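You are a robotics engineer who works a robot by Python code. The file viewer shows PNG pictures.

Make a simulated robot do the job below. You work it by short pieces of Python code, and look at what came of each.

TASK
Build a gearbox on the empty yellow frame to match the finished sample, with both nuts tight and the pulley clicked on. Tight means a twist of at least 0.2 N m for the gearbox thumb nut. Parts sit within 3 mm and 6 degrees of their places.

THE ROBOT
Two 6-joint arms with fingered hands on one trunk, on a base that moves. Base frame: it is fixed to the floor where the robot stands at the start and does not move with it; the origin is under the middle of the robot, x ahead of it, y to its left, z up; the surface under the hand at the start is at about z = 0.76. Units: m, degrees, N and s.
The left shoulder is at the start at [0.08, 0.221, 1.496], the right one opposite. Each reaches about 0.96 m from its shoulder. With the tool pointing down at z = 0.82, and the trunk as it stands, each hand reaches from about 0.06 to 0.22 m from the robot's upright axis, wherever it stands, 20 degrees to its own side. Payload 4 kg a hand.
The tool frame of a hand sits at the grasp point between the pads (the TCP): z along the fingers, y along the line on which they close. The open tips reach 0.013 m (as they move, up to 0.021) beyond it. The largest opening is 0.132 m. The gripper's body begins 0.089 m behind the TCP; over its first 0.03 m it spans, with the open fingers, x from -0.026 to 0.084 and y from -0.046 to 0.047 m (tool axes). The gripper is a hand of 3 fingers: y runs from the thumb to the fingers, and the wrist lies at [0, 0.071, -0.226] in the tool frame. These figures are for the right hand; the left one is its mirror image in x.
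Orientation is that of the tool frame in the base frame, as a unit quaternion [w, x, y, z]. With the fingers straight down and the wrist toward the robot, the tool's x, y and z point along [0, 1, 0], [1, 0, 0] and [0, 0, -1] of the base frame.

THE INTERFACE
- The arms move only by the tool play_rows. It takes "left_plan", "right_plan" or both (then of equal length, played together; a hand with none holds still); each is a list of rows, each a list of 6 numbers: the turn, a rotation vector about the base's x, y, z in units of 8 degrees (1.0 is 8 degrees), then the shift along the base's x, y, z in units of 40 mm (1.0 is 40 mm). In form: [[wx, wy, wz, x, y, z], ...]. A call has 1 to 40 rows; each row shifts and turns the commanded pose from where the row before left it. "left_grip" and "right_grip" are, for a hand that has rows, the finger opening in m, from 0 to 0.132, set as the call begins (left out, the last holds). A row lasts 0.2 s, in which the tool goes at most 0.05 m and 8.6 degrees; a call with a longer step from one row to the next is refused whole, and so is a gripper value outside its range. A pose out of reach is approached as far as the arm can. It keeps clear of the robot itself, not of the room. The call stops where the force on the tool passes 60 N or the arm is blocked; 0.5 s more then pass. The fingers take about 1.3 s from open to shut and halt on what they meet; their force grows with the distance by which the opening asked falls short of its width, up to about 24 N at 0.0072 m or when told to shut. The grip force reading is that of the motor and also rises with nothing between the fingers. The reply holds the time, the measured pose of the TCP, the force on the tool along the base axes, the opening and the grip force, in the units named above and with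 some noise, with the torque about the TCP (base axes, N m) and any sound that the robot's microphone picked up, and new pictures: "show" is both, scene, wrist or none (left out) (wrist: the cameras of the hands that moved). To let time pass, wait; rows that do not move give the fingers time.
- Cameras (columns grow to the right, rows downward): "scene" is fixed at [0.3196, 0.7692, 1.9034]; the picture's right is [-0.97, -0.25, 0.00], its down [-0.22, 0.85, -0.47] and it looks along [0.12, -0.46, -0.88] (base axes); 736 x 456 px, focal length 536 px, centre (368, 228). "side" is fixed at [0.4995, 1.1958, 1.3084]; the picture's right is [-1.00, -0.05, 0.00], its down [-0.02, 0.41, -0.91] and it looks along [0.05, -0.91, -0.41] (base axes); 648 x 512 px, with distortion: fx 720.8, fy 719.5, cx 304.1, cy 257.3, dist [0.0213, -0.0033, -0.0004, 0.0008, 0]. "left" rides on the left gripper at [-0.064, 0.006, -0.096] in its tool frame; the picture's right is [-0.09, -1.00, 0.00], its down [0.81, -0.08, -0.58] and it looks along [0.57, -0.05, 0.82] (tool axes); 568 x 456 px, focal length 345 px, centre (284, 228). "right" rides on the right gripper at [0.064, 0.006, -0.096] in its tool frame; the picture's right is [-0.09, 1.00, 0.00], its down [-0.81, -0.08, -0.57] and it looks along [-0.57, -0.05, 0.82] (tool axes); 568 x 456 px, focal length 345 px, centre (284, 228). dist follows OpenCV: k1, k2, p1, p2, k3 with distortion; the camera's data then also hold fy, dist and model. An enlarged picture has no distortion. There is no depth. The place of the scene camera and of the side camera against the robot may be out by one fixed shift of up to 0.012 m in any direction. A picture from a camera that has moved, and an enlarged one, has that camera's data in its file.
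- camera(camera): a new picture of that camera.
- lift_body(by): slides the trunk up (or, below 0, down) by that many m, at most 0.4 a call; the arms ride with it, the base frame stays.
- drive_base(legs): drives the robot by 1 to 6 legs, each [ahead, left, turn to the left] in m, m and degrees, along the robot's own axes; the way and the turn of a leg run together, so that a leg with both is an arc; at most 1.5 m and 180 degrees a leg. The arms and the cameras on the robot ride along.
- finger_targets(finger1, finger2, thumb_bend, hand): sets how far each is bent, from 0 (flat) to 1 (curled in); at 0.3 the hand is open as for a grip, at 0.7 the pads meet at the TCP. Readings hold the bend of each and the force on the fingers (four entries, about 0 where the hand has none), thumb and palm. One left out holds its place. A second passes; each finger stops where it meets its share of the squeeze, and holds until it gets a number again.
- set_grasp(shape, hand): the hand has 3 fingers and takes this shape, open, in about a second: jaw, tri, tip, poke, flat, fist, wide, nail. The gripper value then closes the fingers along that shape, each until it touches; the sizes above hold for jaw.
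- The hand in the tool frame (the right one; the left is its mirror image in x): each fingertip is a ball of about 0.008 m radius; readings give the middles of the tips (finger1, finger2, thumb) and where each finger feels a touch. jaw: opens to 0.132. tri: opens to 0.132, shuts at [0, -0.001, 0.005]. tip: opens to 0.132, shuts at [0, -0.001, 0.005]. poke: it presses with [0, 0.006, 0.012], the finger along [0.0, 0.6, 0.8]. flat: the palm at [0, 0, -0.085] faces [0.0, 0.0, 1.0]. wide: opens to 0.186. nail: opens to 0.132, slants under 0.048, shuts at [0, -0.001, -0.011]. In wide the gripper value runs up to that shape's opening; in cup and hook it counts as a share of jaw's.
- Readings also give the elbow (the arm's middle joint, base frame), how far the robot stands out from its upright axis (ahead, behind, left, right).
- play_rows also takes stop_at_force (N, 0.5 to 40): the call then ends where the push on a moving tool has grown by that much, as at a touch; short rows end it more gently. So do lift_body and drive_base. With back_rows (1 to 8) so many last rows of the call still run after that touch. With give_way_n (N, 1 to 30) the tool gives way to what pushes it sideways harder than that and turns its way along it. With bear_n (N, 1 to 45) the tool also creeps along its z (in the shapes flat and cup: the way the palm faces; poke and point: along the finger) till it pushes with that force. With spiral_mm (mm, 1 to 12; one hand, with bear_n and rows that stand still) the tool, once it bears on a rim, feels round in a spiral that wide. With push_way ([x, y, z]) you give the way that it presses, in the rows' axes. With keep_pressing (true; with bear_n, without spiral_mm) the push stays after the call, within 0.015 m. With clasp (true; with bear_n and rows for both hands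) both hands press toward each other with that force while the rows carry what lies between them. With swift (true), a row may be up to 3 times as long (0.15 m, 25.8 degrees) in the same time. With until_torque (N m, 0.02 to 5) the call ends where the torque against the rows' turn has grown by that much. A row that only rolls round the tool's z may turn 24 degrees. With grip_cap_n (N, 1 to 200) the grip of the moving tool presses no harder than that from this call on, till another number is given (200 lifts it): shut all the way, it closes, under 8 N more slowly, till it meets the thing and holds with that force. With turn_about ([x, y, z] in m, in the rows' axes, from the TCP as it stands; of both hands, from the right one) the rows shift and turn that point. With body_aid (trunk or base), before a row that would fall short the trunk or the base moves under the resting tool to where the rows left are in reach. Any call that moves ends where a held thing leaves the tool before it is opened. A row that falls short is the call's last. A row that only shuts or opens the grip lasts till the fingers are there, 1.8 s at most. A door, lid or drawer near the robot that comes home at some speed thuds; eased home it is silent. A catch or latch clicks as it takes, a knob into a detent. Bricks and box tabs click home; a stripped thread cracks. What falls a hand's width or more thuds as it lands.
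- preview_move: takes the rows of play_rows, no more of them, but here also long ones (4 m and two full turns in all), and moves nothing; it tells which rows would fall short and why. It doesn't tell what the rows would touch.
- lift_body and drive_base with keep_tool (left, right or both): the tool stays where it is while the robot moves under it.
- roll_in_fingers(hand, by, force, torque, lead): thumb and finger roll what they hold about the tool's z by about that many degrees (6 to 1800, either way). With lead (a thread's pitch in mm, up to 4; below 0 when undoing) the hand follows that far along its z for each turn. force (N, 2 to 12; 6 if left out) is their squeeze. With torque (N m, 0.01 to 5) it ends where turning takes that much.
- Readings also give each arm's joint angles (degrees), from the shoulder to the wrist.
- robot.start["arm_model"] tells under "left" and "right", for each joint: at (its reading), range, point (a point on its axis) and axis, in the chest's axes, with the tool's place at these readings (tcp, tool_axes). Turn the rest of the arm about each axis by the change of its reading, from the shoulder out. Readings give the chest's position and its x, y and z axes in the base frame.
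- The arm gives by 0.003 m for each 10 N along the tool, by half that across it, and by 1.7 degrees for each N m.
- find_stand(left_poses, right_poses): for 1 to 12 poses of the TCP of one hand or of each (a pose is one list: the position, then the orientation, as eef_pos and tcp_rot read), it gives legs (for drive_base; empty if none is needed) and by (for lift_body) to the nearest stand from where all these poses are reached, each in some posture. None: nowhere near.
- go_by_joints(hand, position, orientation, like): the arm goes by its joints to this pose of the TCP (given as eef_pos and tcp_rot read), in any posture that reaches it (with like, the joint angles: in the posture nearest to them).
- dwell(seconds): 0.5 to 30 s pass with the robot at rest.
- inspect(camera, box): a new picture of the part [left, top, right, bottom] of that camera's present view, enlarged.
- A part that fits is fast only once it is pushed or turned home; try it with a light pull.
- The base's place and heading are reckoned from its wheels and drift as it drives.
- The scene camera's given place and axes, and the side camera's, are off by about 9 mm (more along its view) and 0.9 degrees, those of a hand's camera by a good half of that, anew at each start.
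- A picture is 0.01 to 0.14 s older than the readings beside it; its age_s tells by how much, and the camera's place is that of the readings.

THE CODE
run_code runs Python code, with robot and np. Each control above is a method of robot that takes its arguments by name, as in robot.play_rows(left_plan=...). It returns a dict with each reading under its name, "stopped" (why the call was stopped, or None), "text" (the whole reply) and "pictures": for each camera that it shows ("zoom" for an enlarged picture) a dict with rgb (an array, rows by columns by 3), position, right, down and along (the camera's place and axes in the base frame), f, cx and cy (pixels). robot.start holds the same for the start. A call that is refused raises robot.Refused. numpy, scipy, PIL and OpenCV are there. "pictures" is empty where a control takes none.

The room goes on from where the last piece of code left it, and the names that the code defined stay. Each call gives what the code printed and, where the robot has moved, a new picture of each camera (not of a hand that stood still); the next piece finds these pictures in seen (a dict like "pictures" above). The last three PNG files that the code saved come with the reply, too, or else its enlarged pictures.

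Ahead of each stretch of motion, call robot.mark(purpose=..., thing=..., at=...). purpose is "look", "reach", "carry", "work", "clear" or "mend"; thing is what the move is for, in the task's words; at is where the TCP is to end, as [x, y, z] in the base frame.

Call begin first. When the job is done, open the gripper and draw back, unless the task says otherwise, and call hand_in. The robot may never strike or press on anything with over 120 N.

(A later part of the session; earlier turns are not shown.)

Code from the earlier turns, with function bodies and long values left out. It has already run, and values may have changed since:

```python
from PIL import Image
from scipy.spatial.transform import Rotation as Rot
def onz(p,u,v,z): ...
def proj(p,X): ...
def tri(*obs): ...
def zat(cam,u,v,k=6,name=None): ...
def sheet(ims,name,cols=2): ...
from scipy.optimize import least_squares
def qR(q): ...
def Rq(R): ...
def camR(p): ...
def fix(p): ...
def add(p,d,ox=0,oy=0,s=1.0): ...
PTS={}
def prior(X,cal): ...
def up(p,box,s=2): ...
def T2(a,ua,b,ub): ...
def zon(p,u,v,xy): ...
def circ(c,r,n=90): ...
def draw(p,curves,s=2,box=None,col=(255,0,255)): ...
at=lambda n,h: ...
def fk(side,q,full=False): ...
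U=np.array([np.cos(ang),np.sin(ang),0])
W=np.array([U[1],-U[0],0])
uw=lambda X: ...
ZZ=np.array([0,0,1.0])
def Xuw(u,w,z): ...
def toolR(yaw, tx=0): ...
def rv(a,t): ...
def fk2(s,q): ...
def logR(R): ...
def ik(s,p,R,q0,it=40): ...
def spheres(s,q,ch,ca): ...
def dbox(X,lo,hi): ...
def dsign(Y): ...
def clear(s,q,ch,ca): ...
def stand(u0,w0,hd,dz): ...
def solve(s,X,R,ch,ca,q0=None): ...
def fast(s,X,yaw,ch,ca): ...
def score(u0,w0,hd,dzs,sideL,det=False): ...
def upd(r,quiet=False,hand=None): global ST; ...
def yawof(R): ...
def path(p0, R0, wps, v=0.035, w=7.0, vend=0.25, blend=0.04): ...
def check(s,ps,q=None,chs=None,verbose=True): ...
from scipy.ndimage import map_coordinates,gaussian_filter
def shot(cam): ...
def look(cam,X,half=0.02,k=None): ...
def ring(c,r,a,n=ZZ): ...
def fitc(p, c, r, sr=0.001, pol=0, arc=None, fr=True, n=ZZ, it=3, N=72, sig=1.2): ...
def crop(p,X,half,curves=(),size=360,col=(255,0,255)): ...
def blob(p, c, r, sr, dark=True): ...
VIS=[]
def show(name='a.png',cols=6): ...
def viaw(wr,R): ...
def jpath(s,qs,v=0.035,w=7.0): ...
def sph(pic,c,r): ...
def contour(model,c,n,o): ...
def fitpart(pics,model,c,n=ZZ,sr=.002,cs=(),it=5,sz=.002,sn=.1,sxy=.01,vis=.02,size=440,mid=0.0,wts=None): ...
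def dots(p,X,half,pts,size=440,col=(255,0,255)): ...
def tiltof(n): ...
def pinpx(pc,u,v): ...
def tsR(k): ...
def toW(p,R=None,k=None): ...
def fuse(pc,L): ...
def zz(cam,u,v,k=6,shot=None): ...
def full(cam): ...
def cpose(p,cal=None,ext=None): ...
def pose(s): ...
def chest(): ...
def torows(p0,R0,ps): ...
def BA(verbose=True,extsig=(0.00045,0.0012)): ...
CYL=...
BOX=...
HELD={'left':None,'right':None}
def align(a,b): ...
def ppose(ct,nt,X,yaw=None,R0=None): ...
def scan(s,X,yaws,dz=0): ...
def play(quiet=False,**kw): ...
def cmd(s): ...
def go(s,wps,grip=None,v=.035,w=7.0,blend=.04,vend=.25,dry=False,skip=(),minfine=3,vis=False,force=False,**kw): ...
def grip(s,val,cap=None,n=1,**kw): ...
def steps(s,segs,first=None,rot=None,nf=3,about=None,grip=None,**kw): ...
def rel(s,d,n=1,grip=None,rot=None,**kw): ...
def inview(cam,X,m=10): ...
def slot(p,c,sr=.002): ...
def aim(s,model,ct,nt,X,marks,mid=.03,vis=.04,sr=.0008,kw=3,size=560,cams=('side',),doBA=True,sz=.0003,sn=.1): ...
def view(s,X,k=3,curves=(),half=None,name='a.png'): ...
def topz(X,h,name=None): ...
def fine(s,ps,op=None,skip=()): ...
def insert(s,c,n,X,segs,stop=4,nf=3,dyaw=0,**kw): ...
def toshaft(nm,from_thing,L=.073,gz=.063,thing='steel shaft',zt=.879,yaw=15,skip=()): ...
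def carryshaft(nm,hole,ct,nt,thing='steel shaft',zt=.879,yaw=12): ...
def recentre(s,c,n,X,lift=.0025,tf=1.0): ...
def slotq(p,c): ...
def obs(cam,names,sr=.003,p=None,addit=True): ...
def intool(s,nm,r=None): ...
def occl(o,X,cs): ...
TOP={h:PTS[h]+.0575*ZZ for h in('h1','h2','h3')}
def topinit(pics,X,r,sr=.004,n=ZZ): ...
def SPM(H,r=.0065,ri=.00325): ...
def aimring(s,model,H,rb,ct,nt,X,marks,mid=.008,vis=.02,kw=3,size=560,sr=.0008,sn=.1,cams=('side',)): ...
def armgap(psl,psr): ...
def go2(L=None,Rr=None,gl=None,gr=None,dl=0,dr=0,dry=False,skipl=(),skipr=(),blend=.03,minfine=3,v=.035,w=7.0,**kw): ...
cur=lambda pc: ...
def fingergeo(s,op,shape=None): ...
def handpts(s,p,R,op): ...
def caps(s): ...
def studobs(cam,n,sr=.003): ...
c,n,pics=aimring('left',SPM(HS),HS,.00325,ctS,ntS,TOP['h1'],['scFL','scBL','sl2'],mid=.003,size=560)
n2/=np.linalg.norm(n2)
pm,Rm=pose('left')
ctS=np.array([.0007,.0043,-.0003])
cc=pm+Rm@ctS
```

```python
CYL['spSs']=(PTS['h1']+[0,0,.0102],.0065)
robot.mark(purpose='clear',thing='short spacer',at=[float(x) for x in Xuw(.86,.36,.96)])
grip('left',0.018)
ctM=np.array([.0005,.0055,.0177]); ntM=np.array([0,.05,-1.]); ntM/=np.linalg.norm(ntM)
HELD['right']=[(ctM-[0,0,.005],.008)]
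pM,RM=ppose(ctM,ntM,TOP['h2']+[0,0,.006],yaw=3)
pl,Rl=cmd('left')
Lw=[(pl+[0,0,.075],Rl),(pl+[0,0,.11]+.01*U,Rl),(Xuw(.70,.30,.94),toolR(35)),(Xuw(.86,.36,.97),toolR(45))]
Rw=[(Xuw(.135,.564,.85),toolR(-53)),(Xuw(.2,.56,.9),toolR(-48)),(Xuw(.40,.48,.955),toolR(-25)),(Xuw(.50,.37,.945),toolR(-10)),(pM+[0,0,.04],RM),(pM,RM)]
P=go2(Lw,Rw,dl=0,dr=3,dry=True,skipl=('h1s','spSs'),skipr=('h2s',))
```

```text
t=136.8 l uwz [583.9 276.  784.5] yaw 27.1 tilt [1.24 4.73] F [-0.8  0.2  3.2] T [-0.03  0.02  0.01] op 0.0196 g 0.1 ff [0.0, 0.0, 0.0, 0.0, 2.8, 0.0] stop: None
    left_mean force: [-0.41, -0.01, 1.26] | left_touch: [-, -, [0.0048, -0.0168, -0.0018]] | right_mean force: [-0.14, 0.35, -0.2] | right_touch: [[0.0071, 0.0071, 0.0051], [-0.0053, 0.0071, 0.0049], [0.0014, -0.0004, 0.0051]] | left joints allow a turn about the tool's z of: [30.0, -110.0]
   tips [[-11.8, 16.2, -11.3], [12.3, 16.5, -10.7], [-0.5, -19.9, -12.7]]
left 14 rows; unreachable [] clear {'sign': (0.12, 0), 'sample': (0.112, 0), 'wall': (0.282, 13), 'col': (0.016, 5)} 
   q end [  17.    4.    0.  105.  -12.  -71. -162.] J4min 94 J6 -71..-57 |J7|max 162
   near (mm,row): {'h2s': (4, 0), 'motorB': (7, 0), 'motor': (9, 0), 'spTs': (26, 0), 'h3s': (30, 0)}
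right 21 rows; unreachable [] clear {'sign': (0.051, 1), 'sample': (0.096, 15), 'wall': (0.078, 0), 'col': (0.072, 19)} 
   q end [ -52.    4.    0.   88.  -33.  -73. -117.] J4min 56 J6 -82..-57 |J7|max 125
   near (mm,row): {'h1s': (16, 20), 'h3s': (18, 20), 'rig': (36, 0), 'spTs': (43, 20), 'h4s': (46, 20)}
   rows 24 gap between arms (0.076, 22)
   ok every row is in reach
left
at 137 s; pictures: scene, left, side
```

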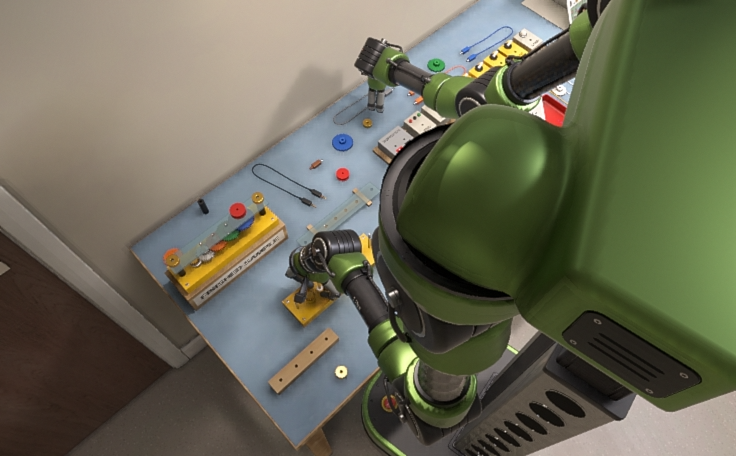

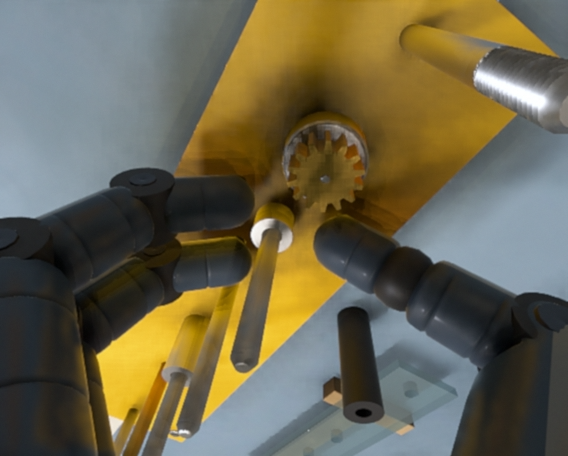

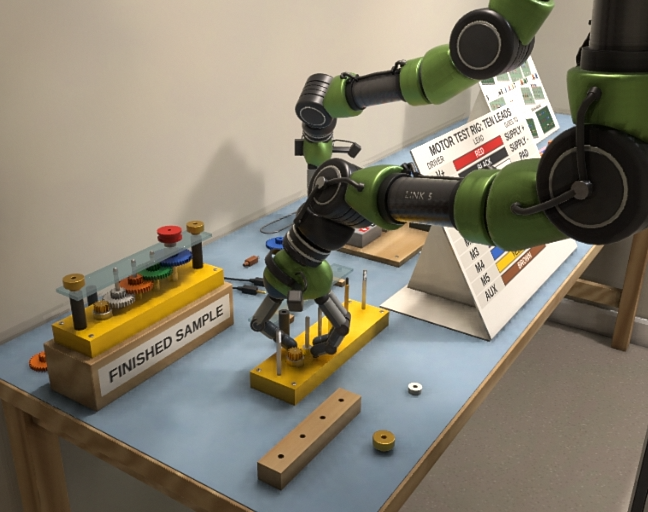

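```python
robot.mark(purpose='carry',thing='middle spacer onto the second shaft',at=[float(x) for x in pM])
Lw=[(pl+[0,0,.075],Rl),(pl+[0,0,.11]+.01*U,Rl),(Xuw(.70,.30,.94),toolR(38)),(Xuw(.86,.37,.97),toolR(55))]
r=go2(Lw,Rw,dl=0,dr=3,skipl=('h1s','spSs'),skipr=('h2s',))
HM=.017
c,n,pics=aimring('right',SPM(HM),HM,.00325,ctM,ntM,TOP['h2'],['scFR','scBR','sl2'],mid=.005,size=560)
```

```text
left 14 rows; unreachable [] clear {'sign': (0.12, 0), 'sample': (0.112, 0), 'wall': (0.272, 13), 'col': (0.017, 5)} 
   q end [  15.    6.    0.  102.  -20.  -73. -150.] J4min 94 J6 -73..-57 |J7|max 150
   near (mm,row): {'h2s': (4, 0), 'motorB': (7, 0), 'motor': (9, 0), 'spTs': (26, 0), 'h3s': (30, 0)}
right 21 rows; unreachable [] clear {'sign': (0.051, 1), 'sample': (0.096, 15), 'wall': (0.078, 0), 'col': (0.072, 19)} 
   q end [ -52.    4.    0.   88.  -33.  -73. -117.] J4min 56 J6 -82..-57 |J7|max 125
   near (mm,row): {'h1s': (16, 20), 'h3s': (18, 20), 'rig': (36, 0), 'spTs': (43, 20), 'h4s': (46, 20)}
   rows 24 gap between arms (0.066, 22)
t=143.1 l uwz [860.9 369.4 970.7] yaw 54.9 tilt [-0.25  0.07] F [ 0.3 -0.2 -0.3] T [-0.01 -0.    0.02] op 0.0178 g 0.2 ff [0.0, 0.0, 0.0, 0.0, 0.0, 0.0] stop: None
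t=143.1 r uwz [552.2 280.2 864.7] yaw 2.9 tilt [0.26 3.1 ] F [-0.4  0.6  0.1] T [-0.    0.01  0.  ] op 0.0001 g 5.4 ff [5.0, 2.5, 0.0, 0.0, 4.9, 0.1] stop: None
    right_touch: [[0.0071, 0.0065, 0.006], [-0.0062, 0.0068, 0.0054], [0.0023, 0.0003, 0.0051]] | left joints allow a turn about the tool's z of: [20.0, -70.0] | right joints allow a turn about the tool's z of: [70.0, -40.0]
   meas-cmd [ 0.9 -0.6  0.7]
   meas-cmd [-0.4  0.1  0.1]
    left miss [ 1.1 -1.   0.4] q [14.6, 4.9, 0.0, 103.9, -20.2, -73.7, -149.8] elbow [0.66  0.021 1.125]
    right miss [0.7 0.6 0.6] q [-52.1, 2.7, 0.0, 89.5, -32.4, -73.8, -117.0] elbow [0.247 0.058 1.12 ]
scFR not in view
scBR not in view
right sl2 off [0.46 0.47] r 3.34 0.02 1.0 
   bore side r 3.11 0.264 1.0
   bore right r 3.28 0.031 0.85
   tri [0.0003, 0.0003]
in tool [ 0.09  5.85 17.42] [ 0.005  0.043 -0.999] off [ 0.74 -0.12  6.71] tilt [-0.2   0.65]
at 143 s; pictures: scene, right, left, side, b.png, a.png
```

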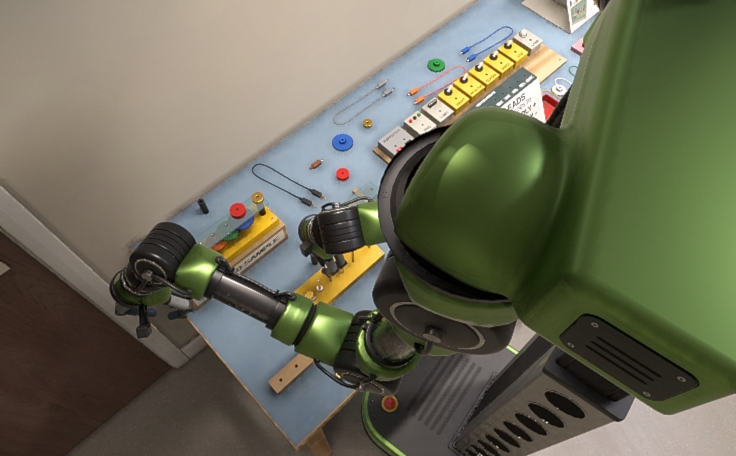

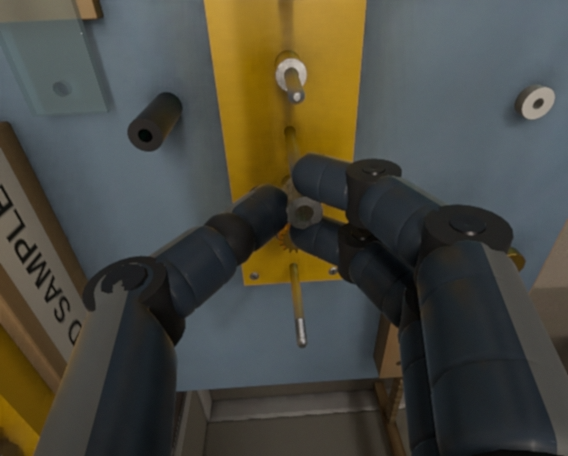

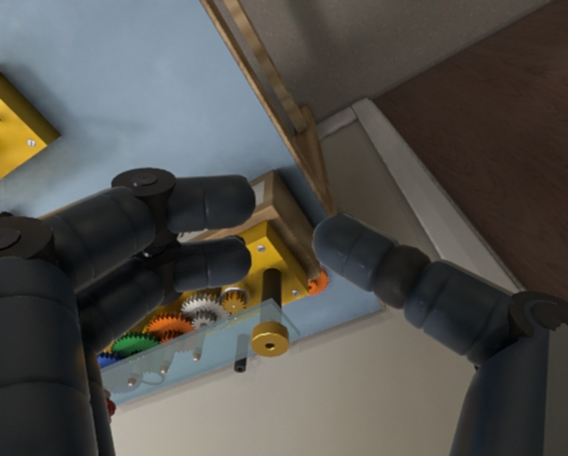

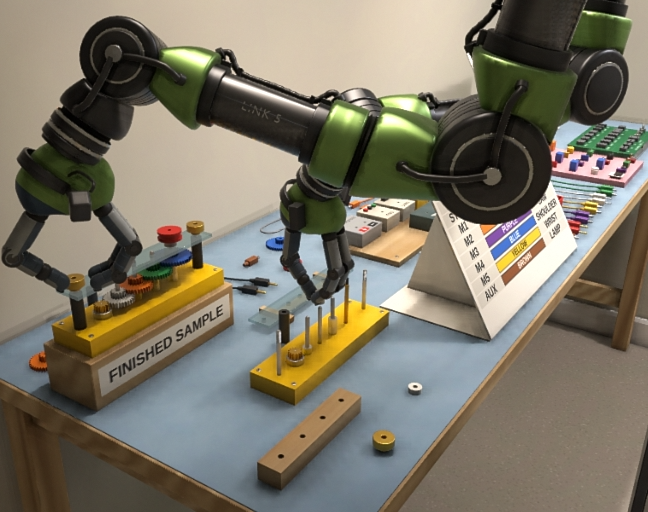

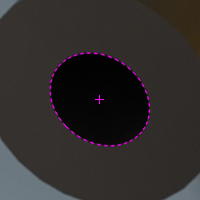

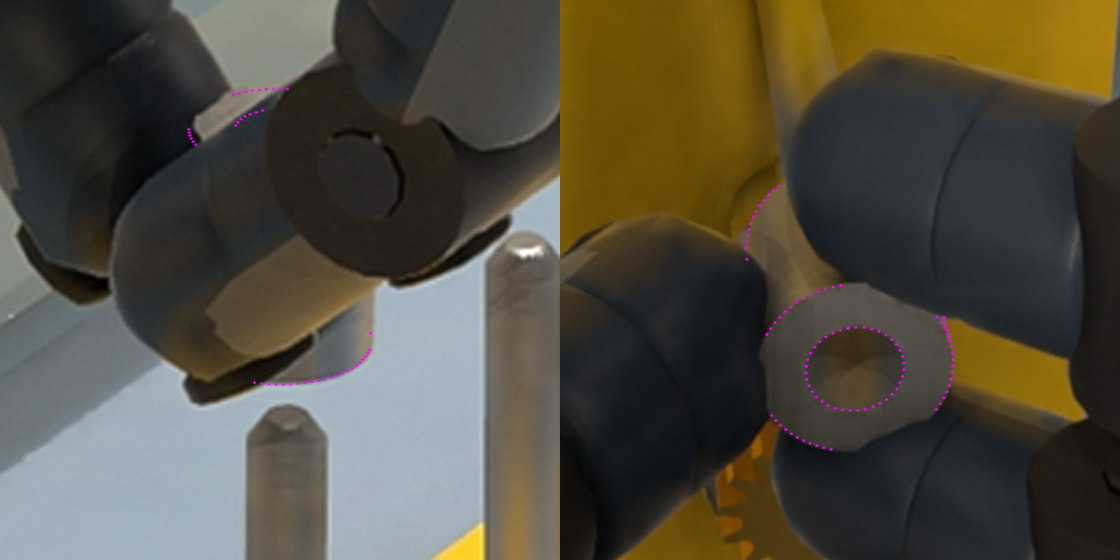

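```python
r=insert('right',c,n,TOP['h2']-0.0002*U,[(-4,2),(-10,4),(-42,8),(-8,3)],stop=3,nf=2)
a,b=view('right',PTS['h2']+[0,0,.01],k=3)
```

```text
t=147.2 r uwz [552.3 280.4 800.9] yaw 3.0 tilt [0.23 2.43] F [-0.3  0.2  0.7] T [0.01 0.01 0.  ] op 0.0001 g 5.5 ff [5.2, 2.7, 0.1, 0.0, 5.0, 0.1] stop: None
    right_touch: [[0.0075, 0.0071, 0.0052], [-0.0055, 0.0073, 0.0049], [0.0012, 0.0005, 0.0053]] | right joints allow a turn about the tool's z of: [300.0, -40.0]
   meas-cmd [0.7 0.4 0.2]
   part end vs place [  0.5   0.4 -57.2]
at 147 s; pictures: scene, right, side, a.png
```

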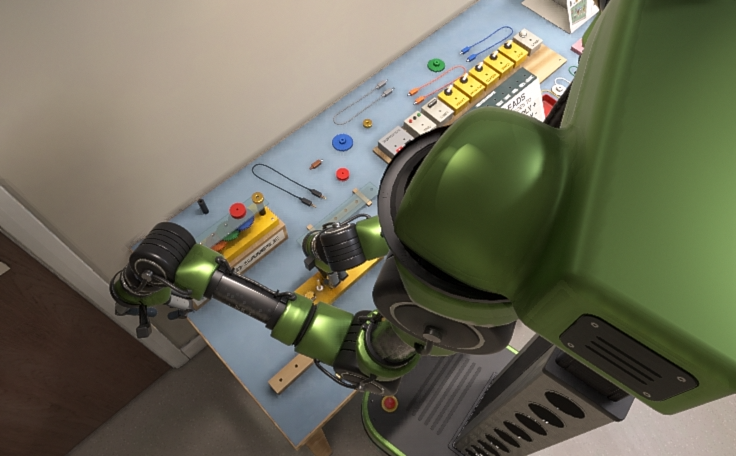

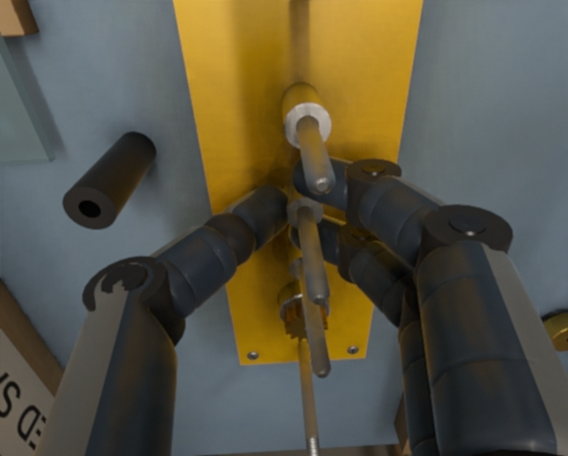

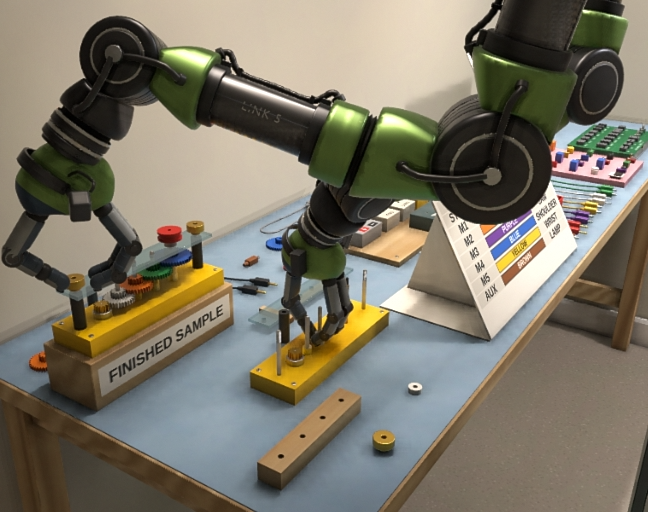

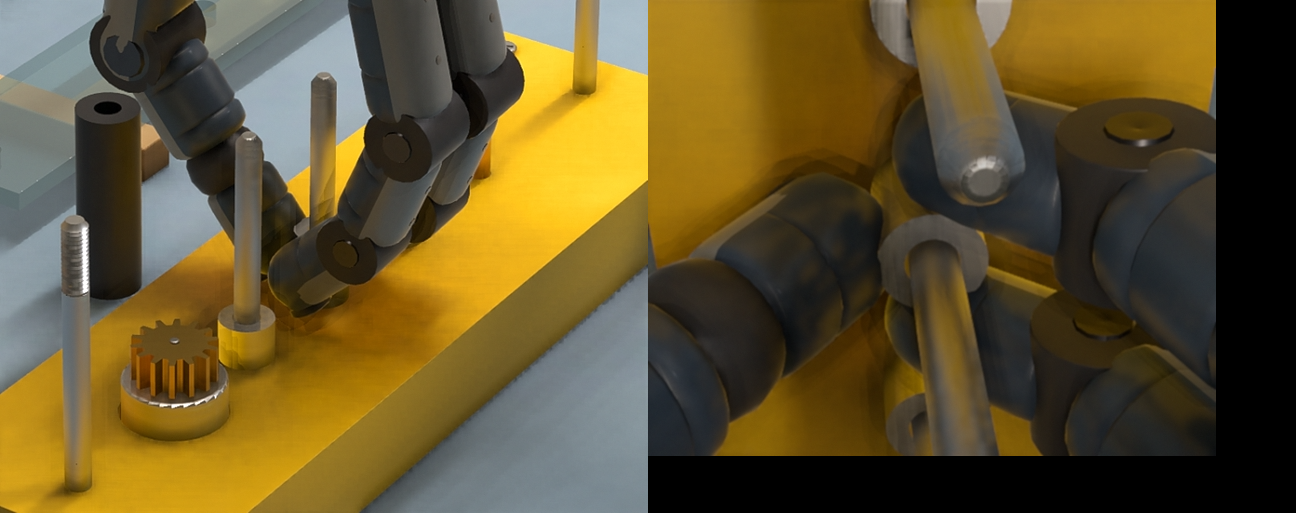

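```python
a=look('scene',PTS['white'],k=6); a2=look('scene',PTS['white'],k=2.5); b=look('side',Xuw(-.31,.27,.8),k=4)
sheet([draw(a,[circ(PTS['white']-[0,0,.0085],.0216),PTS['white']],s=1),a2,b],'a.png',2)
for dz in (0,):
    scan('right',PTS['white']+[0,0,.005],range(-130,-50,10),dz)
    scan('right',PTS['white']+[0,0,.06],range(-130,-50,10),dz)
print(robot.start['arm_model']['right'])
```

```text
right [-311.  270.  779.] 0 -130:XJ4 12 J6 -52 J7 -76 sign 96 | -120:J4 27 J6 -50 J7 -91 sign 70 | -110:J4 34 J6 -46 J7 -103 sign 60 | -100:J4 39 J6 -41 J7 -116 sign 57 | -90:J4 42 J6 -36 J7 -130 sign 58 | -80:J4 44 J6 -32 J7 -148 sign 61 | -70:J4 45 J6 -29 J7 -168 sign 65 | -60:J4 45 J6 -29 J7 170 sign 70
right [-311.  270.  834.] 0 -130:J4 47 J6 -68 J7 -94 sign 71 | -120:J4 52 J6 -62 J7 -104 sign 67 | -110:J4 55 J6 -57 J7 -115 sign 65 | -100:J4 58 J6 -52 J7 -126 sign 66 | -90:J4 60 J6 -47 J7 -140 sign 69 | -80:J4 61 J6 -43 J7 -155 sign 73 | -70:J4 62 J6 -41 J7 -171 sign 77 | -60:J4 62 J6 -41 J7 172 sign 81
{'at': [-19.09, 59.42, 0.0, 18.44, 13.5, -115.54, 20.73], 'range': [[-107.0, 107.0], [-66.0, 124.0], [0.0, 0.0], [2.0, 147.0], [-164.0, 164.0], [-115.0, 115.0], [-172.0, 172.0]], 'point': [[0.0748, -0.2246, 0.1035], [0.0752, -0.2244, -0.0001], [0.1669, -0.1926, -0.057], [0.399, -0.1121, -0.1569], [0.4928, -0.0796, -0.2167], [0.7078, -0.0051, -0.2647], [0.663, -0.0049, -0.3185]], 'axis': [[0.0032, 0.0024, -1.0], [0.3271, -0.945, -0.0012], [0.0, 0.0, 0.0], [0.3271, -0.945, -0.0012], [0.9245, 0.3203, -0.2065], [0.2724, -0.9344, -0.2296], [-0.6391, 0.0027, -0.7691]], 'slides': [False, False, False, False, False, False, False], 'tcp': [0.6382, -0.0043, -0.4906], 'tool_axes': [[-0.0001, 1.0, 0.0036], [1.0, 0.0001, 0.0048], [0.0048, 0.0036, -1.0]]}
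at 147 s; pictures: a.png
```

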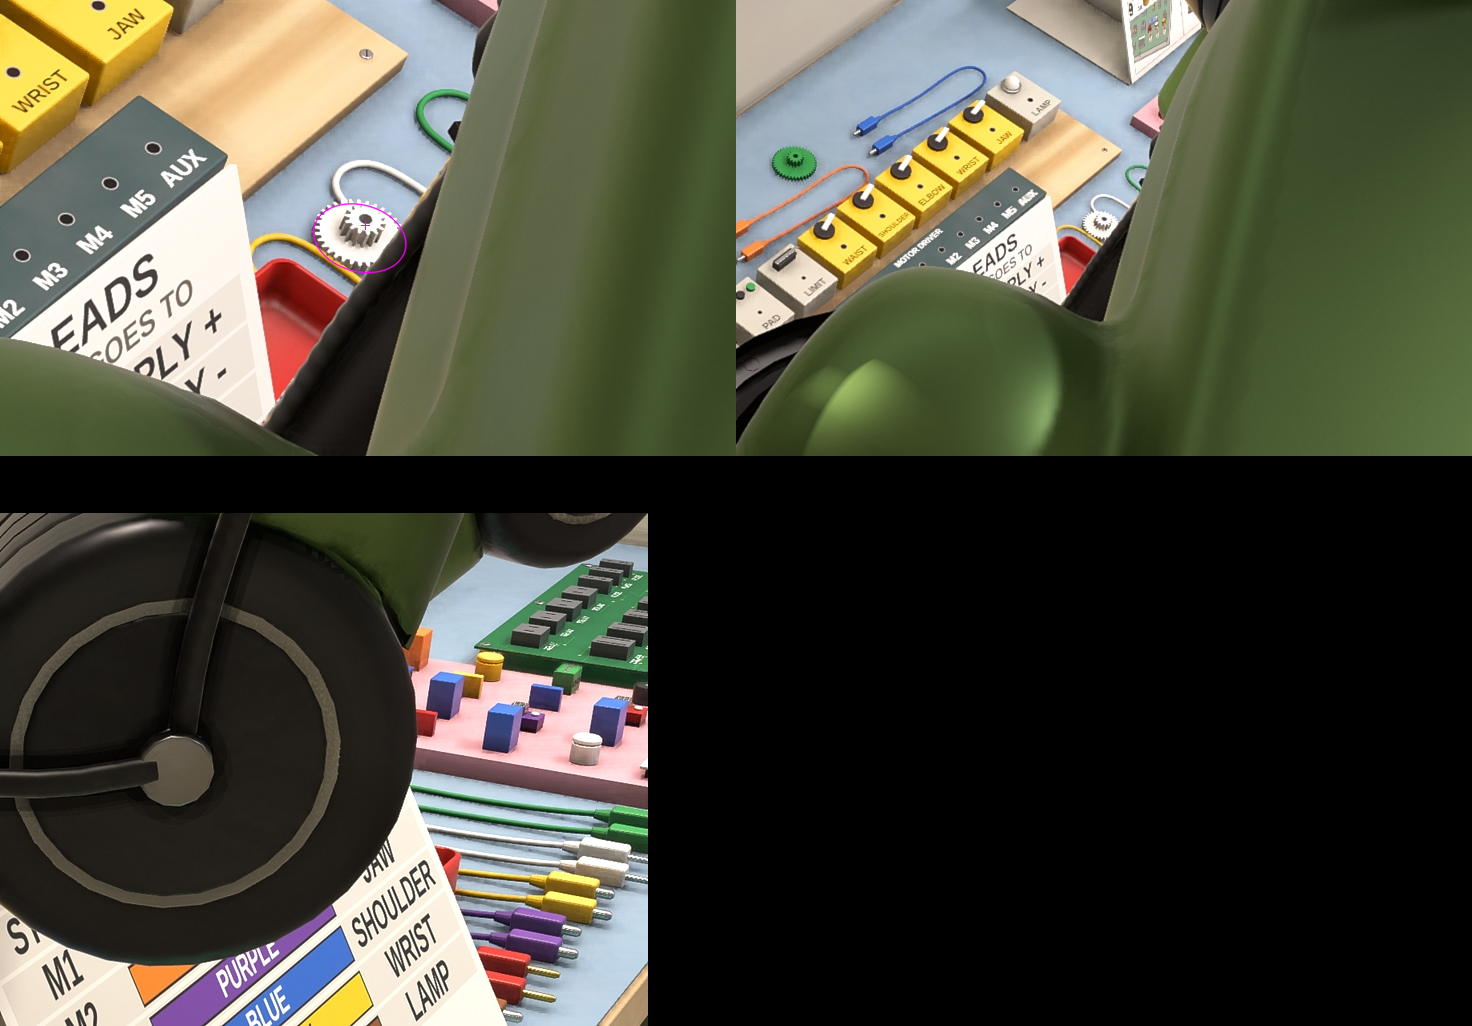

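```python
qa=fix(a);qb=fix(a2)
for z in (.775,.79): print('tray',[(uw(onz(qa,u,v,z))*1e3).round() for u,v in((285,260),(252,285),(348,298),(275,400))])
print('sign2',[(uw(onz(qb,u,v,.76))*1e3).round() for u,v in((394,83),(272,10),(465,35))])
print('rig corner',(uw(onz(qa,407,55,.775))*1e3).round(),'driver',(uw(onz(qa,225,155,.80))*1e3).round(),(uw(onz(qa,138,97,.80))*1e3).round())
for z in (.7735,.777): print('white',(uw(onz(qa,365,220,z))*1e3).round(1))
CYL['spMs']=(PTS['h2']+[0,0,.017],.0065); HELD['right']=None
pr,Rr_=cmd('right'); Xw=onz(qa,365,220,.777)
Rw=[(pr+[0,0,.075],Rr_),(pr+[0,0,.105],Rr_),(Xuw(.50,.37,.945),toolR(-10)),(Xuw(.38,.48,.965),toolR(-28)),(Xuw(.15,.50,.98),toolR(-52)),(Xuw(-.12,.42,.96),toolR(-82)),(Xw+[0,0,.10]+.02*U+.015*W,toolR(-100)),(Xw+[0,0,.055],toolR(-100))]
ps=go('right',Rw,grip=.018,dry=True,skip=('h2s','spMs'))
print(robot.preview_move(right_plan=torows(pr,Rr_,ps)[:40])['text'][:300])
```

```text
tray [array([-265.,  282.,  775.]), array([-241.,  283.,  775.]), array([-267.,  248.,  775.]), array([-194.,  233.,  775.])]
tray [array([-250.,  277.,  790.]), array([-227.,  278.,  790.]), array([-253.,  243.,  790.]), array([-180.,  229.,  790.])]
sign2 [array([-532.,  389.,  760.]), array([-526.,  574.,  760.]), array([-667.,  379.,  760.])]
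rig corner [-415.  322.  775.] driver [-272.  332.  800.] [-272.  383.  800.]
white [-313.9  271.9  773.5]
white [-310.3  270.7  777. ]
right 36 rows; unreachable [] clear {'sign': (0.065, 35), 'sample': (0.097, 6), 'wall': (0.145, 17), 'col': (0.07, 2)} 
   q end [  70.   22.    0.   58.  -32.  -51. -126.] J4min 58 J6 -84..-51 |J7|max 132
   near (mm,row): {'spTs': (8, 0), 'spSs': (8, 0), 'h1s': (10, 0), 'h3s': (11, 0), 'sl2': (18, 0)}
every row is in reach
right fingertips at the last pose, as now bent (base frame): [[0.073, -0.388, 0.827], [0.09, -0.405, 0.827], [0.071, -0.409, 0.828]]
at 147 s; pictures: scene, side
```

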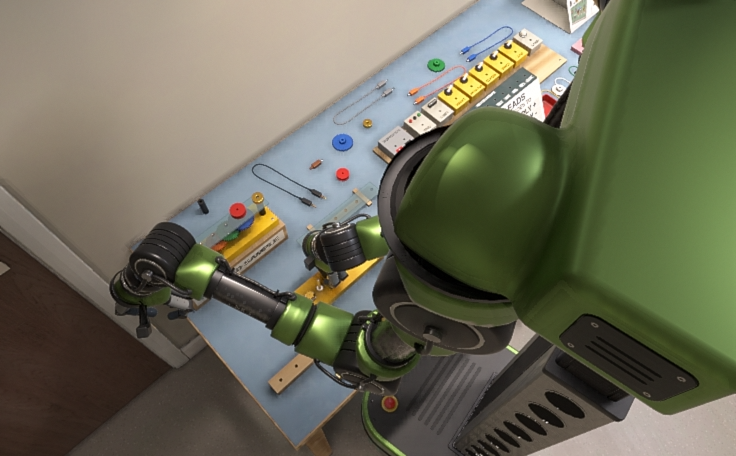

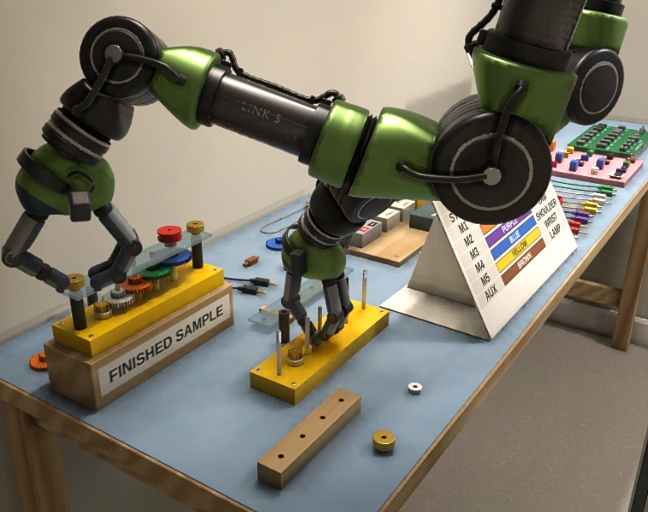

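```python
robot.mark(purpose='clear',thing='middle spacer',at=[float(x) for x in pr+[0,0,.1]])
grip('right',0.019)
robot.mark(purpose='reach',thing='white gear',at=[float(x) for x in Xw])
BOX['tray']=([-.265,.13,.7],[-.06,.285,.79]); BOX['sign2']=([-.8,.37,.7],[-.52,.6,1.05])
go('right',Rw,skip=('h2s','spMs'))
b=look('right',Xw,k=3); a=look('scene',Xw,k=6)
sheet([draw(b,[circ(Xw-[0,0,.0085],.0216),Xw],s=1),a],'a.png')
```

```text
t=148.8 r uwz [552.3 280.3 800.9] yaw 3.0 tilt [0.38 2.38] F [-1.   1.1  0.2] T [ 0.    0.04 -0.01] op 0.0193 g 0.1 ff [0.0, 0.0, 0.0, 0.0, 0.0, 0.0] stop: None
    left_mean force: [-0.16, 0.17, 0.11] | right_mean force: [-0.2, -0.18, 0.35] | right joints allow a turn about the tool's z of: [300.0, -40.0]
   meas-cmd [0.4 0.2 0.1]
   tips [[11.9, 17.9, 4.5], [-12.5, 17.8, 5.1], [0.4, -18.2, 4.4]]
right 36 rows; unreachable [] clear {'sign': (0.065, 35), 'sample': (0.097, 6), 'wall': (0.145, 17), 'col': (0.07, 2)} 
   q end [  70.   22.    0.   58.  -32.  -51. -126.] J4min 58 J6 -84..-51 |J7|max 132
   near (mm,row): {'spTs': (8, 0), 'spSs': (9, 0), 'h1s': (11, 0), 'h3s': (12, 1), 'sl2': (18, 0)}
t=157.4 r uwz [-311.4  269.2  831.7] yaw -99.9 tilt [-0.24  0.01] F [0.2 0.2 0.1] T [-0.01 -0.   -0.03] op 0.0191 g 0.0 ff [0.1, 0.0, 0.0, 0.0, 0.0, 0.1] stop: None
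    right joints allow a turn about the tool's z of: [60.0, -30.0]
   meas-cmd [-1.1 -1.4 -0.3]
   miss [-0.9 -0.8 -0.3] q [70.1, 21.9, 0.0, 57.5, -31.6, -51.1, -126.6]
at 157 s; pictures: scene, right, side, a.png
```

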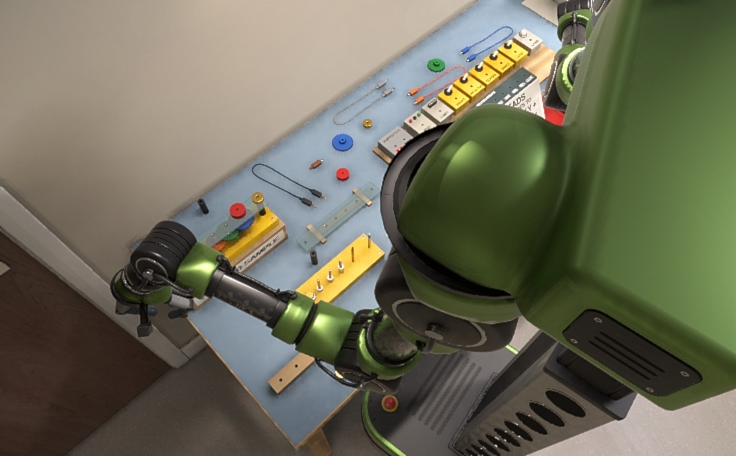

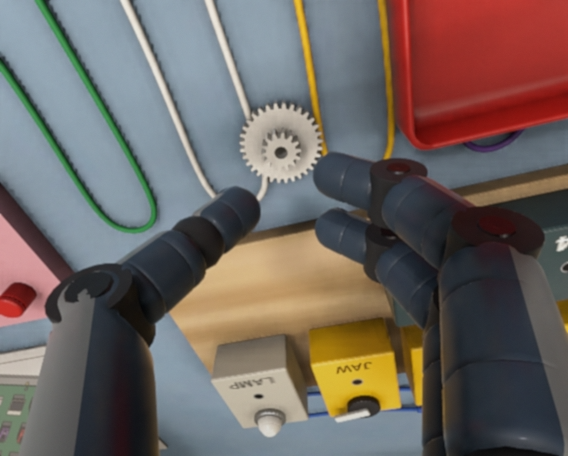

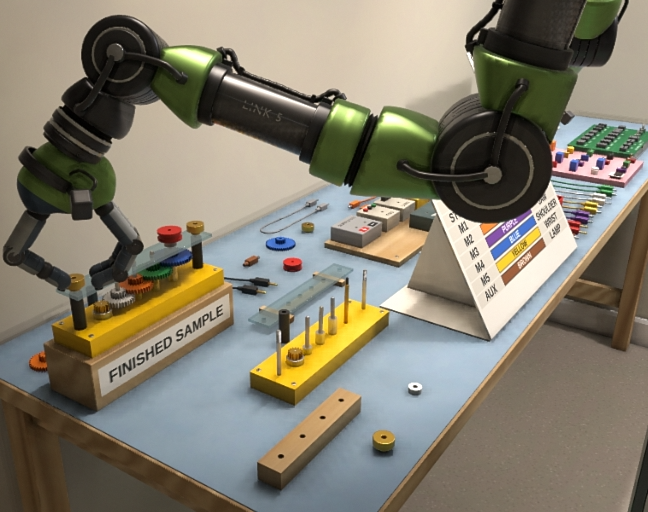

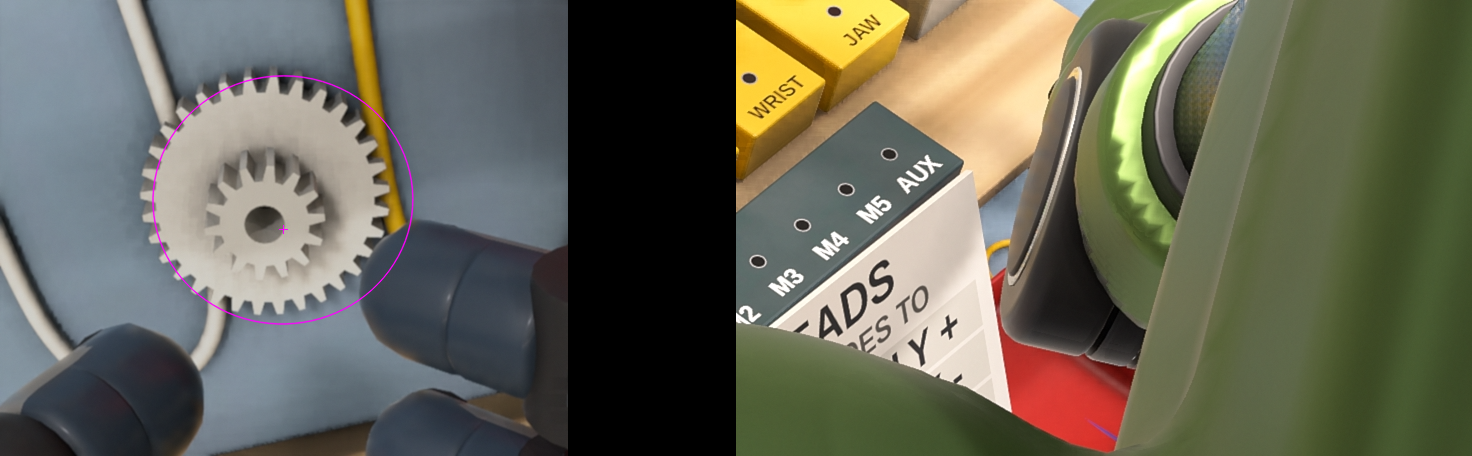

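```python
b6=look('right',Xw-[0,0,.004]-.003*U,k=5); q6=fix(b6)
cb=blob(b6,Xw,.0032,.006); cb,rb,e,sh=fitc(b6,cb,.0032,.001,pol=1); print(uw(cb)*1e3,rb,e,sh)
X2,e=tri((q6,*proj(q6,cb)),(qa,365,220)); print('tri',uw(X2)*1e3,e)
def polar(p,c,r0,r1,n=ZZ,na=1440,nr=120):
    q=fix(p); a=np.arange(na)*2*np.pi/na; rr=np.linspace(r1,r0,nr); X=np.concatenate([ring(c,r,a,n) for r in rr]); uv=proj(q,X)-.5
    return np.stack([map_coordinates(p['rgb'][...,j].astype(float),[uv[:,1],uv[:,0]],order=1,mode='nearest') for j in range(3)],-1).reshape(nr,na,3).astype(np.uint8)
P1=polar(b6,cb,.002,.012,nr=100); P2=polar(b6,cb-[0,0,.0085],.016,.024,nr=160)
Image.fromarray(np.concatenate([P1,P2,np.pad(b6['rgb'],((0,0),(0,1440-568),(0,0)))])).save('a.png')
for P_ in(P1[20:50],P2[50:110]):
    F=np.abs(np.fft.rfft(P_.mean((0,2)))); F[:6]=0; print(np.argsort(-F)[:3])
```

```text
[-313.0659  269.1835  777.    ] 0.0031858757758914686 0.02 1.0
tri [-313.5163  271.2182  773.5835] [0.0006, 0.0006]
[14 15 13]
[32 33 31]
at 157 s; pictures: a.png
```

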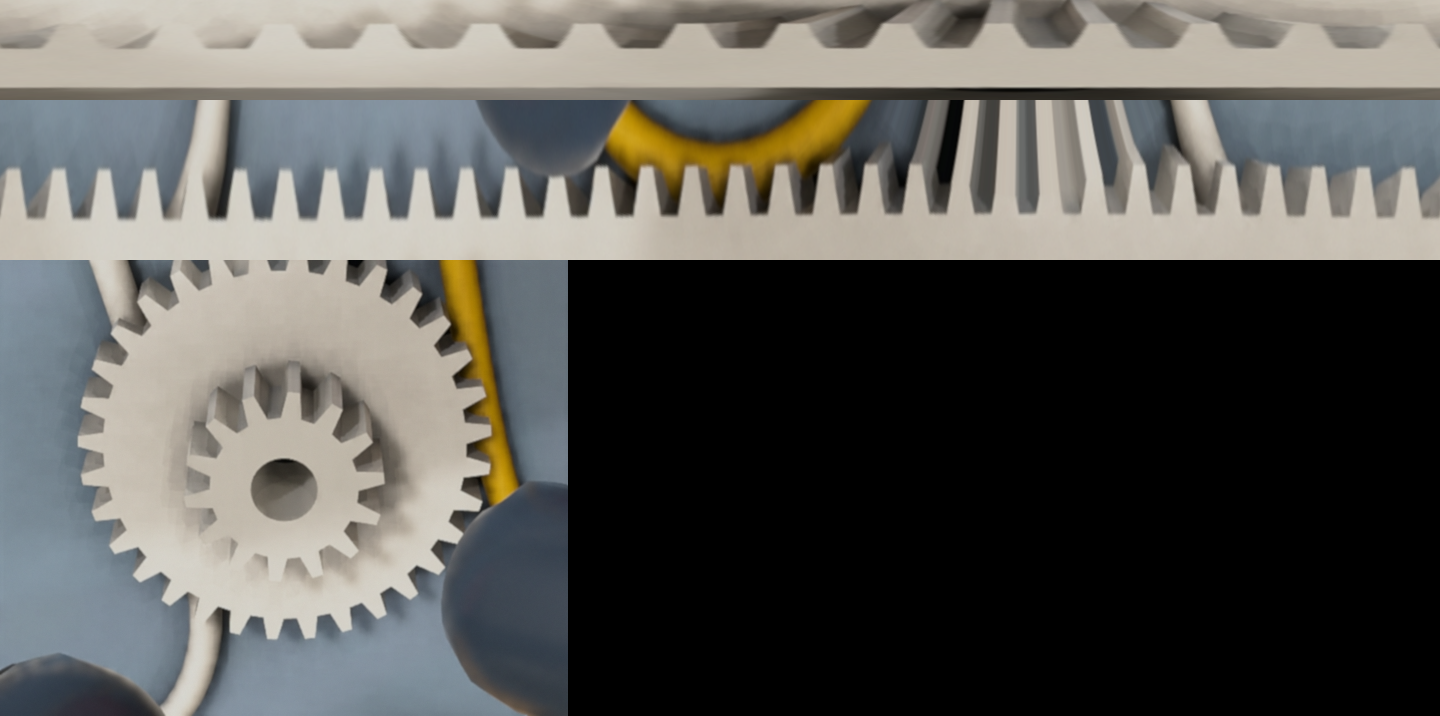

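```python
MOD=.00125
GD=dict(add=.9*MOD,ded=1.1*MOD,wt=.00042,wr=.00115,hp=.008,rb=.00325)
def toothpts(N,ph,D=GD):
    rp=MOD*N/2; rt=rp+D['add']; rr=rp-D['ded']; P=[];T=[]
    base=[((rt,0),(0,1))]
    for sg in(1,-1):
        t=np.array([rt-rr,sg*(D['wt']-D['wr'])]); t/=np.linalg.norm(t)
        for f in(.35,.7): base.append(((rr+f*(rt-rr),sg*(D['wr']+f*(D['wt']-D['wr']))),t))
    h=np.pi/N; base.append(((rr*np.cos(h),rr*np.sin(h)),(-np.sin(h),np.cos(h))))
    B=np.array([b[0] for b in base]); Tt=np.array([b[1] for b in base],float)
    a=ph+2*np.pi*np.arange(N)/N; ca,sa=np.cos(a)[:,None],np.sin(a)[:,None]
    f=lambda V:np.stack([ca*V[:,0]-sa*V[:,1],sa*V[:,0]+ca*V[:,1]],-1).reshape(-1,2)
    return f(B),f(Tt)
def basis(n):
    e1=np.cross(W,n);e1/=np.linalg.norm(e1); return e1,np.cross(n,e1)
print(basis(ZZ),U,W)
def gearpts(c,n,Nw,phw,php,D=GD,parts='wpb'):
    e1,e2=basis(n); E=np.stack([e1,e2]); X=[];T=[];K=[]
    if 'w' in parts: P,t=toothpts(Nw,phw,D); X.append(c-D['hp']*n+P@E);T.append(t@E);K+=[0]*len(P)
    if 'p' in parts: P,t=toothpts(14,php,D); X.append(c+P@E);T.append(t@E);K+=[1]*len(P)
    if 'b' in parts: a=np.arange(40)*np.pi/20; X.append(c+D['rb']*np.stack([np.cos(a),np.sin(a)],1)@E);T.append(np.stack([-np.sin(a),np.cos(a)],1)@E);K+=[2]*40
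    return np.concatenate(X),np.concatenate(T),np.array(K)
def edgescore(q,im,X,T,ok):
    uv=proj(q,X); tt=proj(q,X+T*1e-4)-uv; tt/=np.linalg.norm(tt,axis=1)[:,None]; nn=np.stack([-tt[:,1],tt[:,0]],1); f=lambda P:np.stack([map_coordinates(im[...,j],[P[:,1]-.5,P[:,0]-.5],order=1,mode='nearest') for j in range(3)],-1)
    return np.sqrt(np.linalg.norm(f(uv+1.2*nn)-f(uv-1.2*nn),axis=1))[ok].mean() if ok.any() else 0
def gvis(q,im,X,K,c,n,cs,D):
    o=q['position']; uv=proj(q,X); H,Wd=im.shape[:2]; ok=~occl(o,X,cs)&(uv[:,0]>8)&(uv[:,0]<Wd-8)&(uv[:,1]>8)&(uv[:,1]<H-8)
    d=o-X; t=D['hp']/(d@n); ok&=~((K==0)&(np.linalg.norm(X+t[:,None]*d-c,axis=1)<.0102)); return ok
def gphase(pics,c,n,Nw,cs=(),D=GD,parts='wp'):
    out=[]
    for part,N in(('w',Nw),('p',14)):
        if part not in parts: out.append(0.); continue
        phs=np.arange(24)/24*2*np.pi/N; sc=np.zeros(24)
        for p in pics:
            q=fix(p); im=gaussian_filter(p['rgb'].astype(float),(1.5,1.5,0))
            for i,ph in enumerate(phs):
                X,T,K=gearpts(c,n,Nw,ph,ph,D,part); sc[i]+=edgescore(q,im,X,T,gvis(q,im,X,K,c,n,cs,D))
        out.append(phs[sc.argmax()])
    return out
def fitgear(pics,c,n,Nw,ph=None,cs=(),D=None,free=(),sr=.0006,it=5,sz=.003,sn=.1,parts='wpb',size=560,vis=None,wts=None):
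    D=dict(D or GD); c=np.array(c,float);n=np.array(n,float);c0=c.copy();n0=n.copy(); qs=[fix(p) for p in pics]; ims=[gaussian_filter(p['rgb'].astype(float),(1,1,0)) for p in pics]
    ph=np.array(gphase(pics,c,n,Nw,cs,D,parts) if ph is None else ph,float)
    for k in range(it):
        data=[]
        for ii,(q,im) in enumerate(zip(qs,ims)):
            X,T,K=gearpts(c,n,Nw,*ph,D,parts); ok=gvis(q,im,X,K,c,n,cs,D); uv=proj(q,X); tt=proj(q,X+T*1e-4)-uv; tt/=np.linalg.norm(tt,axis=1)[:,None]; nn=np.stack([-tt[:,1],tt[:,0]],1)
            ppm=q['f']/np.linalg.norm(c-q['position']); s=np.linspace(-1,1,31)*max(sr*ppm,2.0); P=uv[None]+s[:,None,None]*nn[None]-.5
            V=np.stack([map_coordinates(im[...,j],[P[...,1],P[...,0]],order=1,mode='nearest') for j in range(3)],-1); g=np.linalg.norm(np.gradient(V,axis=0),axis=-1)*(1-.5*(s/s[-1])**2)[:,None]
            i=np.clip(g.argmax(0),1,29); j=np.arange(len(X)); y0,y1,y2=g[i-1,j],g[i,j],g[i+1,j]; off=s[i]+np.clip(.5*(y0-y2)/(y0-2*y1+y2-1e-9),-1,1)*(s[1]-s[0])
            wt=np.minimum(y1/(np.median(y1[ok])+1e-9),1)*ok if ok.any() else ok*0.; data.append((q,uv+off[:,None]*nn,nn,wt*(wts[ii] if wts else 1),ppm))
        def un(x):
            n2=n+x[3]*U+x[4]*W; return c+x[:3],n2/np.linalg.norm(n2),ph+x[5:7],{**D,**{k_:D[k_]+v for k_,v in zip(free,x[7:])}}
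        def res(x):
            cc,n2,p2,D2=un(x); X=gearpts(cc,n2,Nw,*p2,D2,parts)[0]
            r=[((proj(q,X)-tg)*nn).sum(1)/ppm*wt/(sr*.15+4e-5) for q,tg,nn,wt,ppm in data]
            r.append([(cc[2]-c0[2])/sz*3,(n2-n0)@U/sn*3,(n2-n0)@W/sn*3,x[5],x[6]]); return np.concatenate(r)
        sol=least_squares(res,np.zeros(7+len(free)),x_scale=[1e-3]*3+[.02]*4+[1e-4]*len(free),loss='cauchy',max_nfev=30); c,n,ph,D=un(sol.x); sr=max(sr*.7,.0003)
    X=gearpts(c,n,Nw,*ph,D,parts)[0]; e=[round(float(np.median(np.abs(((proj(q,X)-tg)*nn).sum(1)/ppm)[wt>0]))*1e3,3) if (wt>0).any() else None for q,tg,nn,wt,ppm in data]
    for p,(q,tg,nn,wt,ppm) in zip(pics,data): VIS.append(dots(p,c-.005*n,vis or MOD*Nw/2+.006,X[wt>0],size))
    print('gear top',(uw(c)*1e3).round(2),'tilt',tiltof(n),'ph',np.degrees(ph).round(2),'med err',e,{k_:round(D[k_]*1e3,3) for k_ in free}); return c,n,ph,D
b4=look('right',Xw-[0,0,.008]-.003*U,k=4)
c0=onz(q6,*proj(q6,cb),.7735)
cg,ng,phg,Dg=fitgear([b4],c0,ZZ,32,cs=caps('right'),free=('add','ded','wt','wr','hp','rb'),it=7,sz=.01,size=800); show()
```

```text
(array([-0.5248, -0.8512,  0.    ]), array([ 0.8512, -0.5248,  0.    ])) [0.5248 0.8512 0.    ] [ 0.8512 -0.5248  0.    ]
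gear top [-313.35  270.21  774.45] tilt [-0.18  0.  ] ph [ 3.71 18.19] med err [0.01] {'add': np.float64(1.054), 'ded': np.float64(1.482), 'wt': np.float64(0.584), 'wr': np.float64(1.099), 'hp': np.float64(8.958), 'rb': np.float64(3.223)}
at 157 s; pictures: a.png
```

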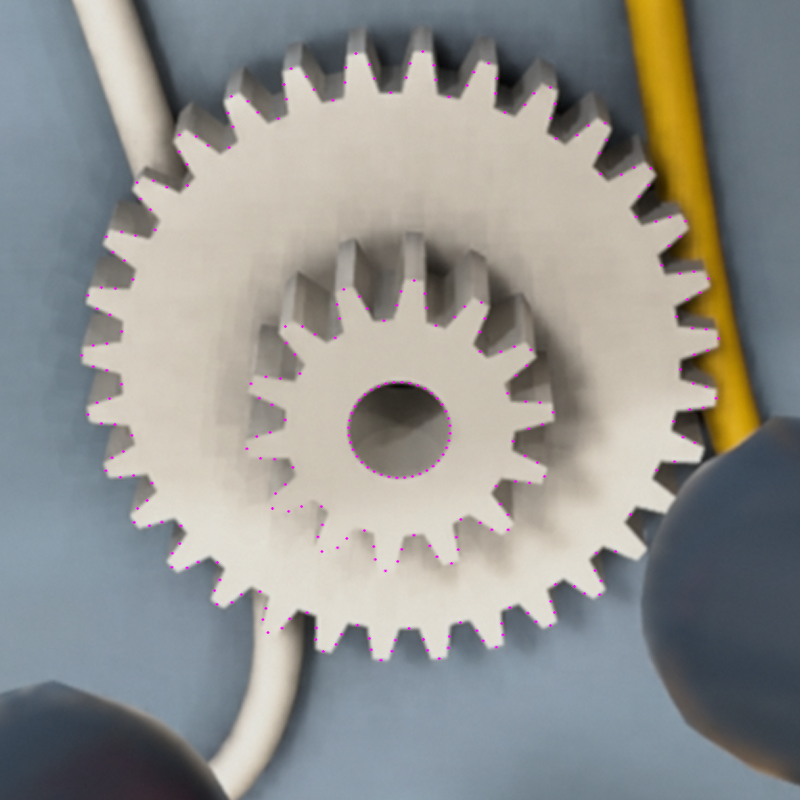

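```python
GD.update(add=.00105,ded=.00148,wt=.00058,wr=.0011,hp=.009,rb=.00322)
PTS['white']=cg.copy()
R0=toolR(-100); pg=cg*[1,1,0]+[0,0,.7785]-R0@np.array([0,.0025,0])
p,R=pose('right')
ps=[(p+(pg-p)*[1,1,0]*min(1,(i+1)/3)+[0,0,z],R0) for i,z in enumerate(np.cumsum([-.005]*9+[-(p[2]-pg[2]-.045)/3]*3))]
r=play(right_plan=torows(p,R,ps),right_grip=.0225,stop_at_force=2.5); full('right')
p,R=pose('right'); b=look('right',cg-[0,0,.005],k=2.5)
c,n,ph,_=fitgear([b],cg,ZZ,32,ph=None,cs=caps('right'),sr=.0012,it=6,size=700); show(); print('in tool',(R.T@(c-p)*1e3).round(2))
```

```text
t=160.3 r uwz [-315.2  269.4  780.1] yaw -99.9 tilt [-0.2   0.23] F [0.8 0.3 2. ] T [-0.02  0.05 -0.01] op 0.0234 g 0.0 ff [0.1, 1.6, 0.0, 0.0, 0.0, 0.1] stop: None
    right_touch: [-, [-0.0079, 0.0184, 0.0136], -] | right joints allow a turn about the tool's z of: [20.0, -30.0]
gear top [-312.88  269.73  774.  ] tilt [-0.01  0.06] ph [ 3.65 18.11] med err [0.013] {}
in tool [0.06 2.35 5.52]
at 160 s; pictures: scene, right, side, a.png
```

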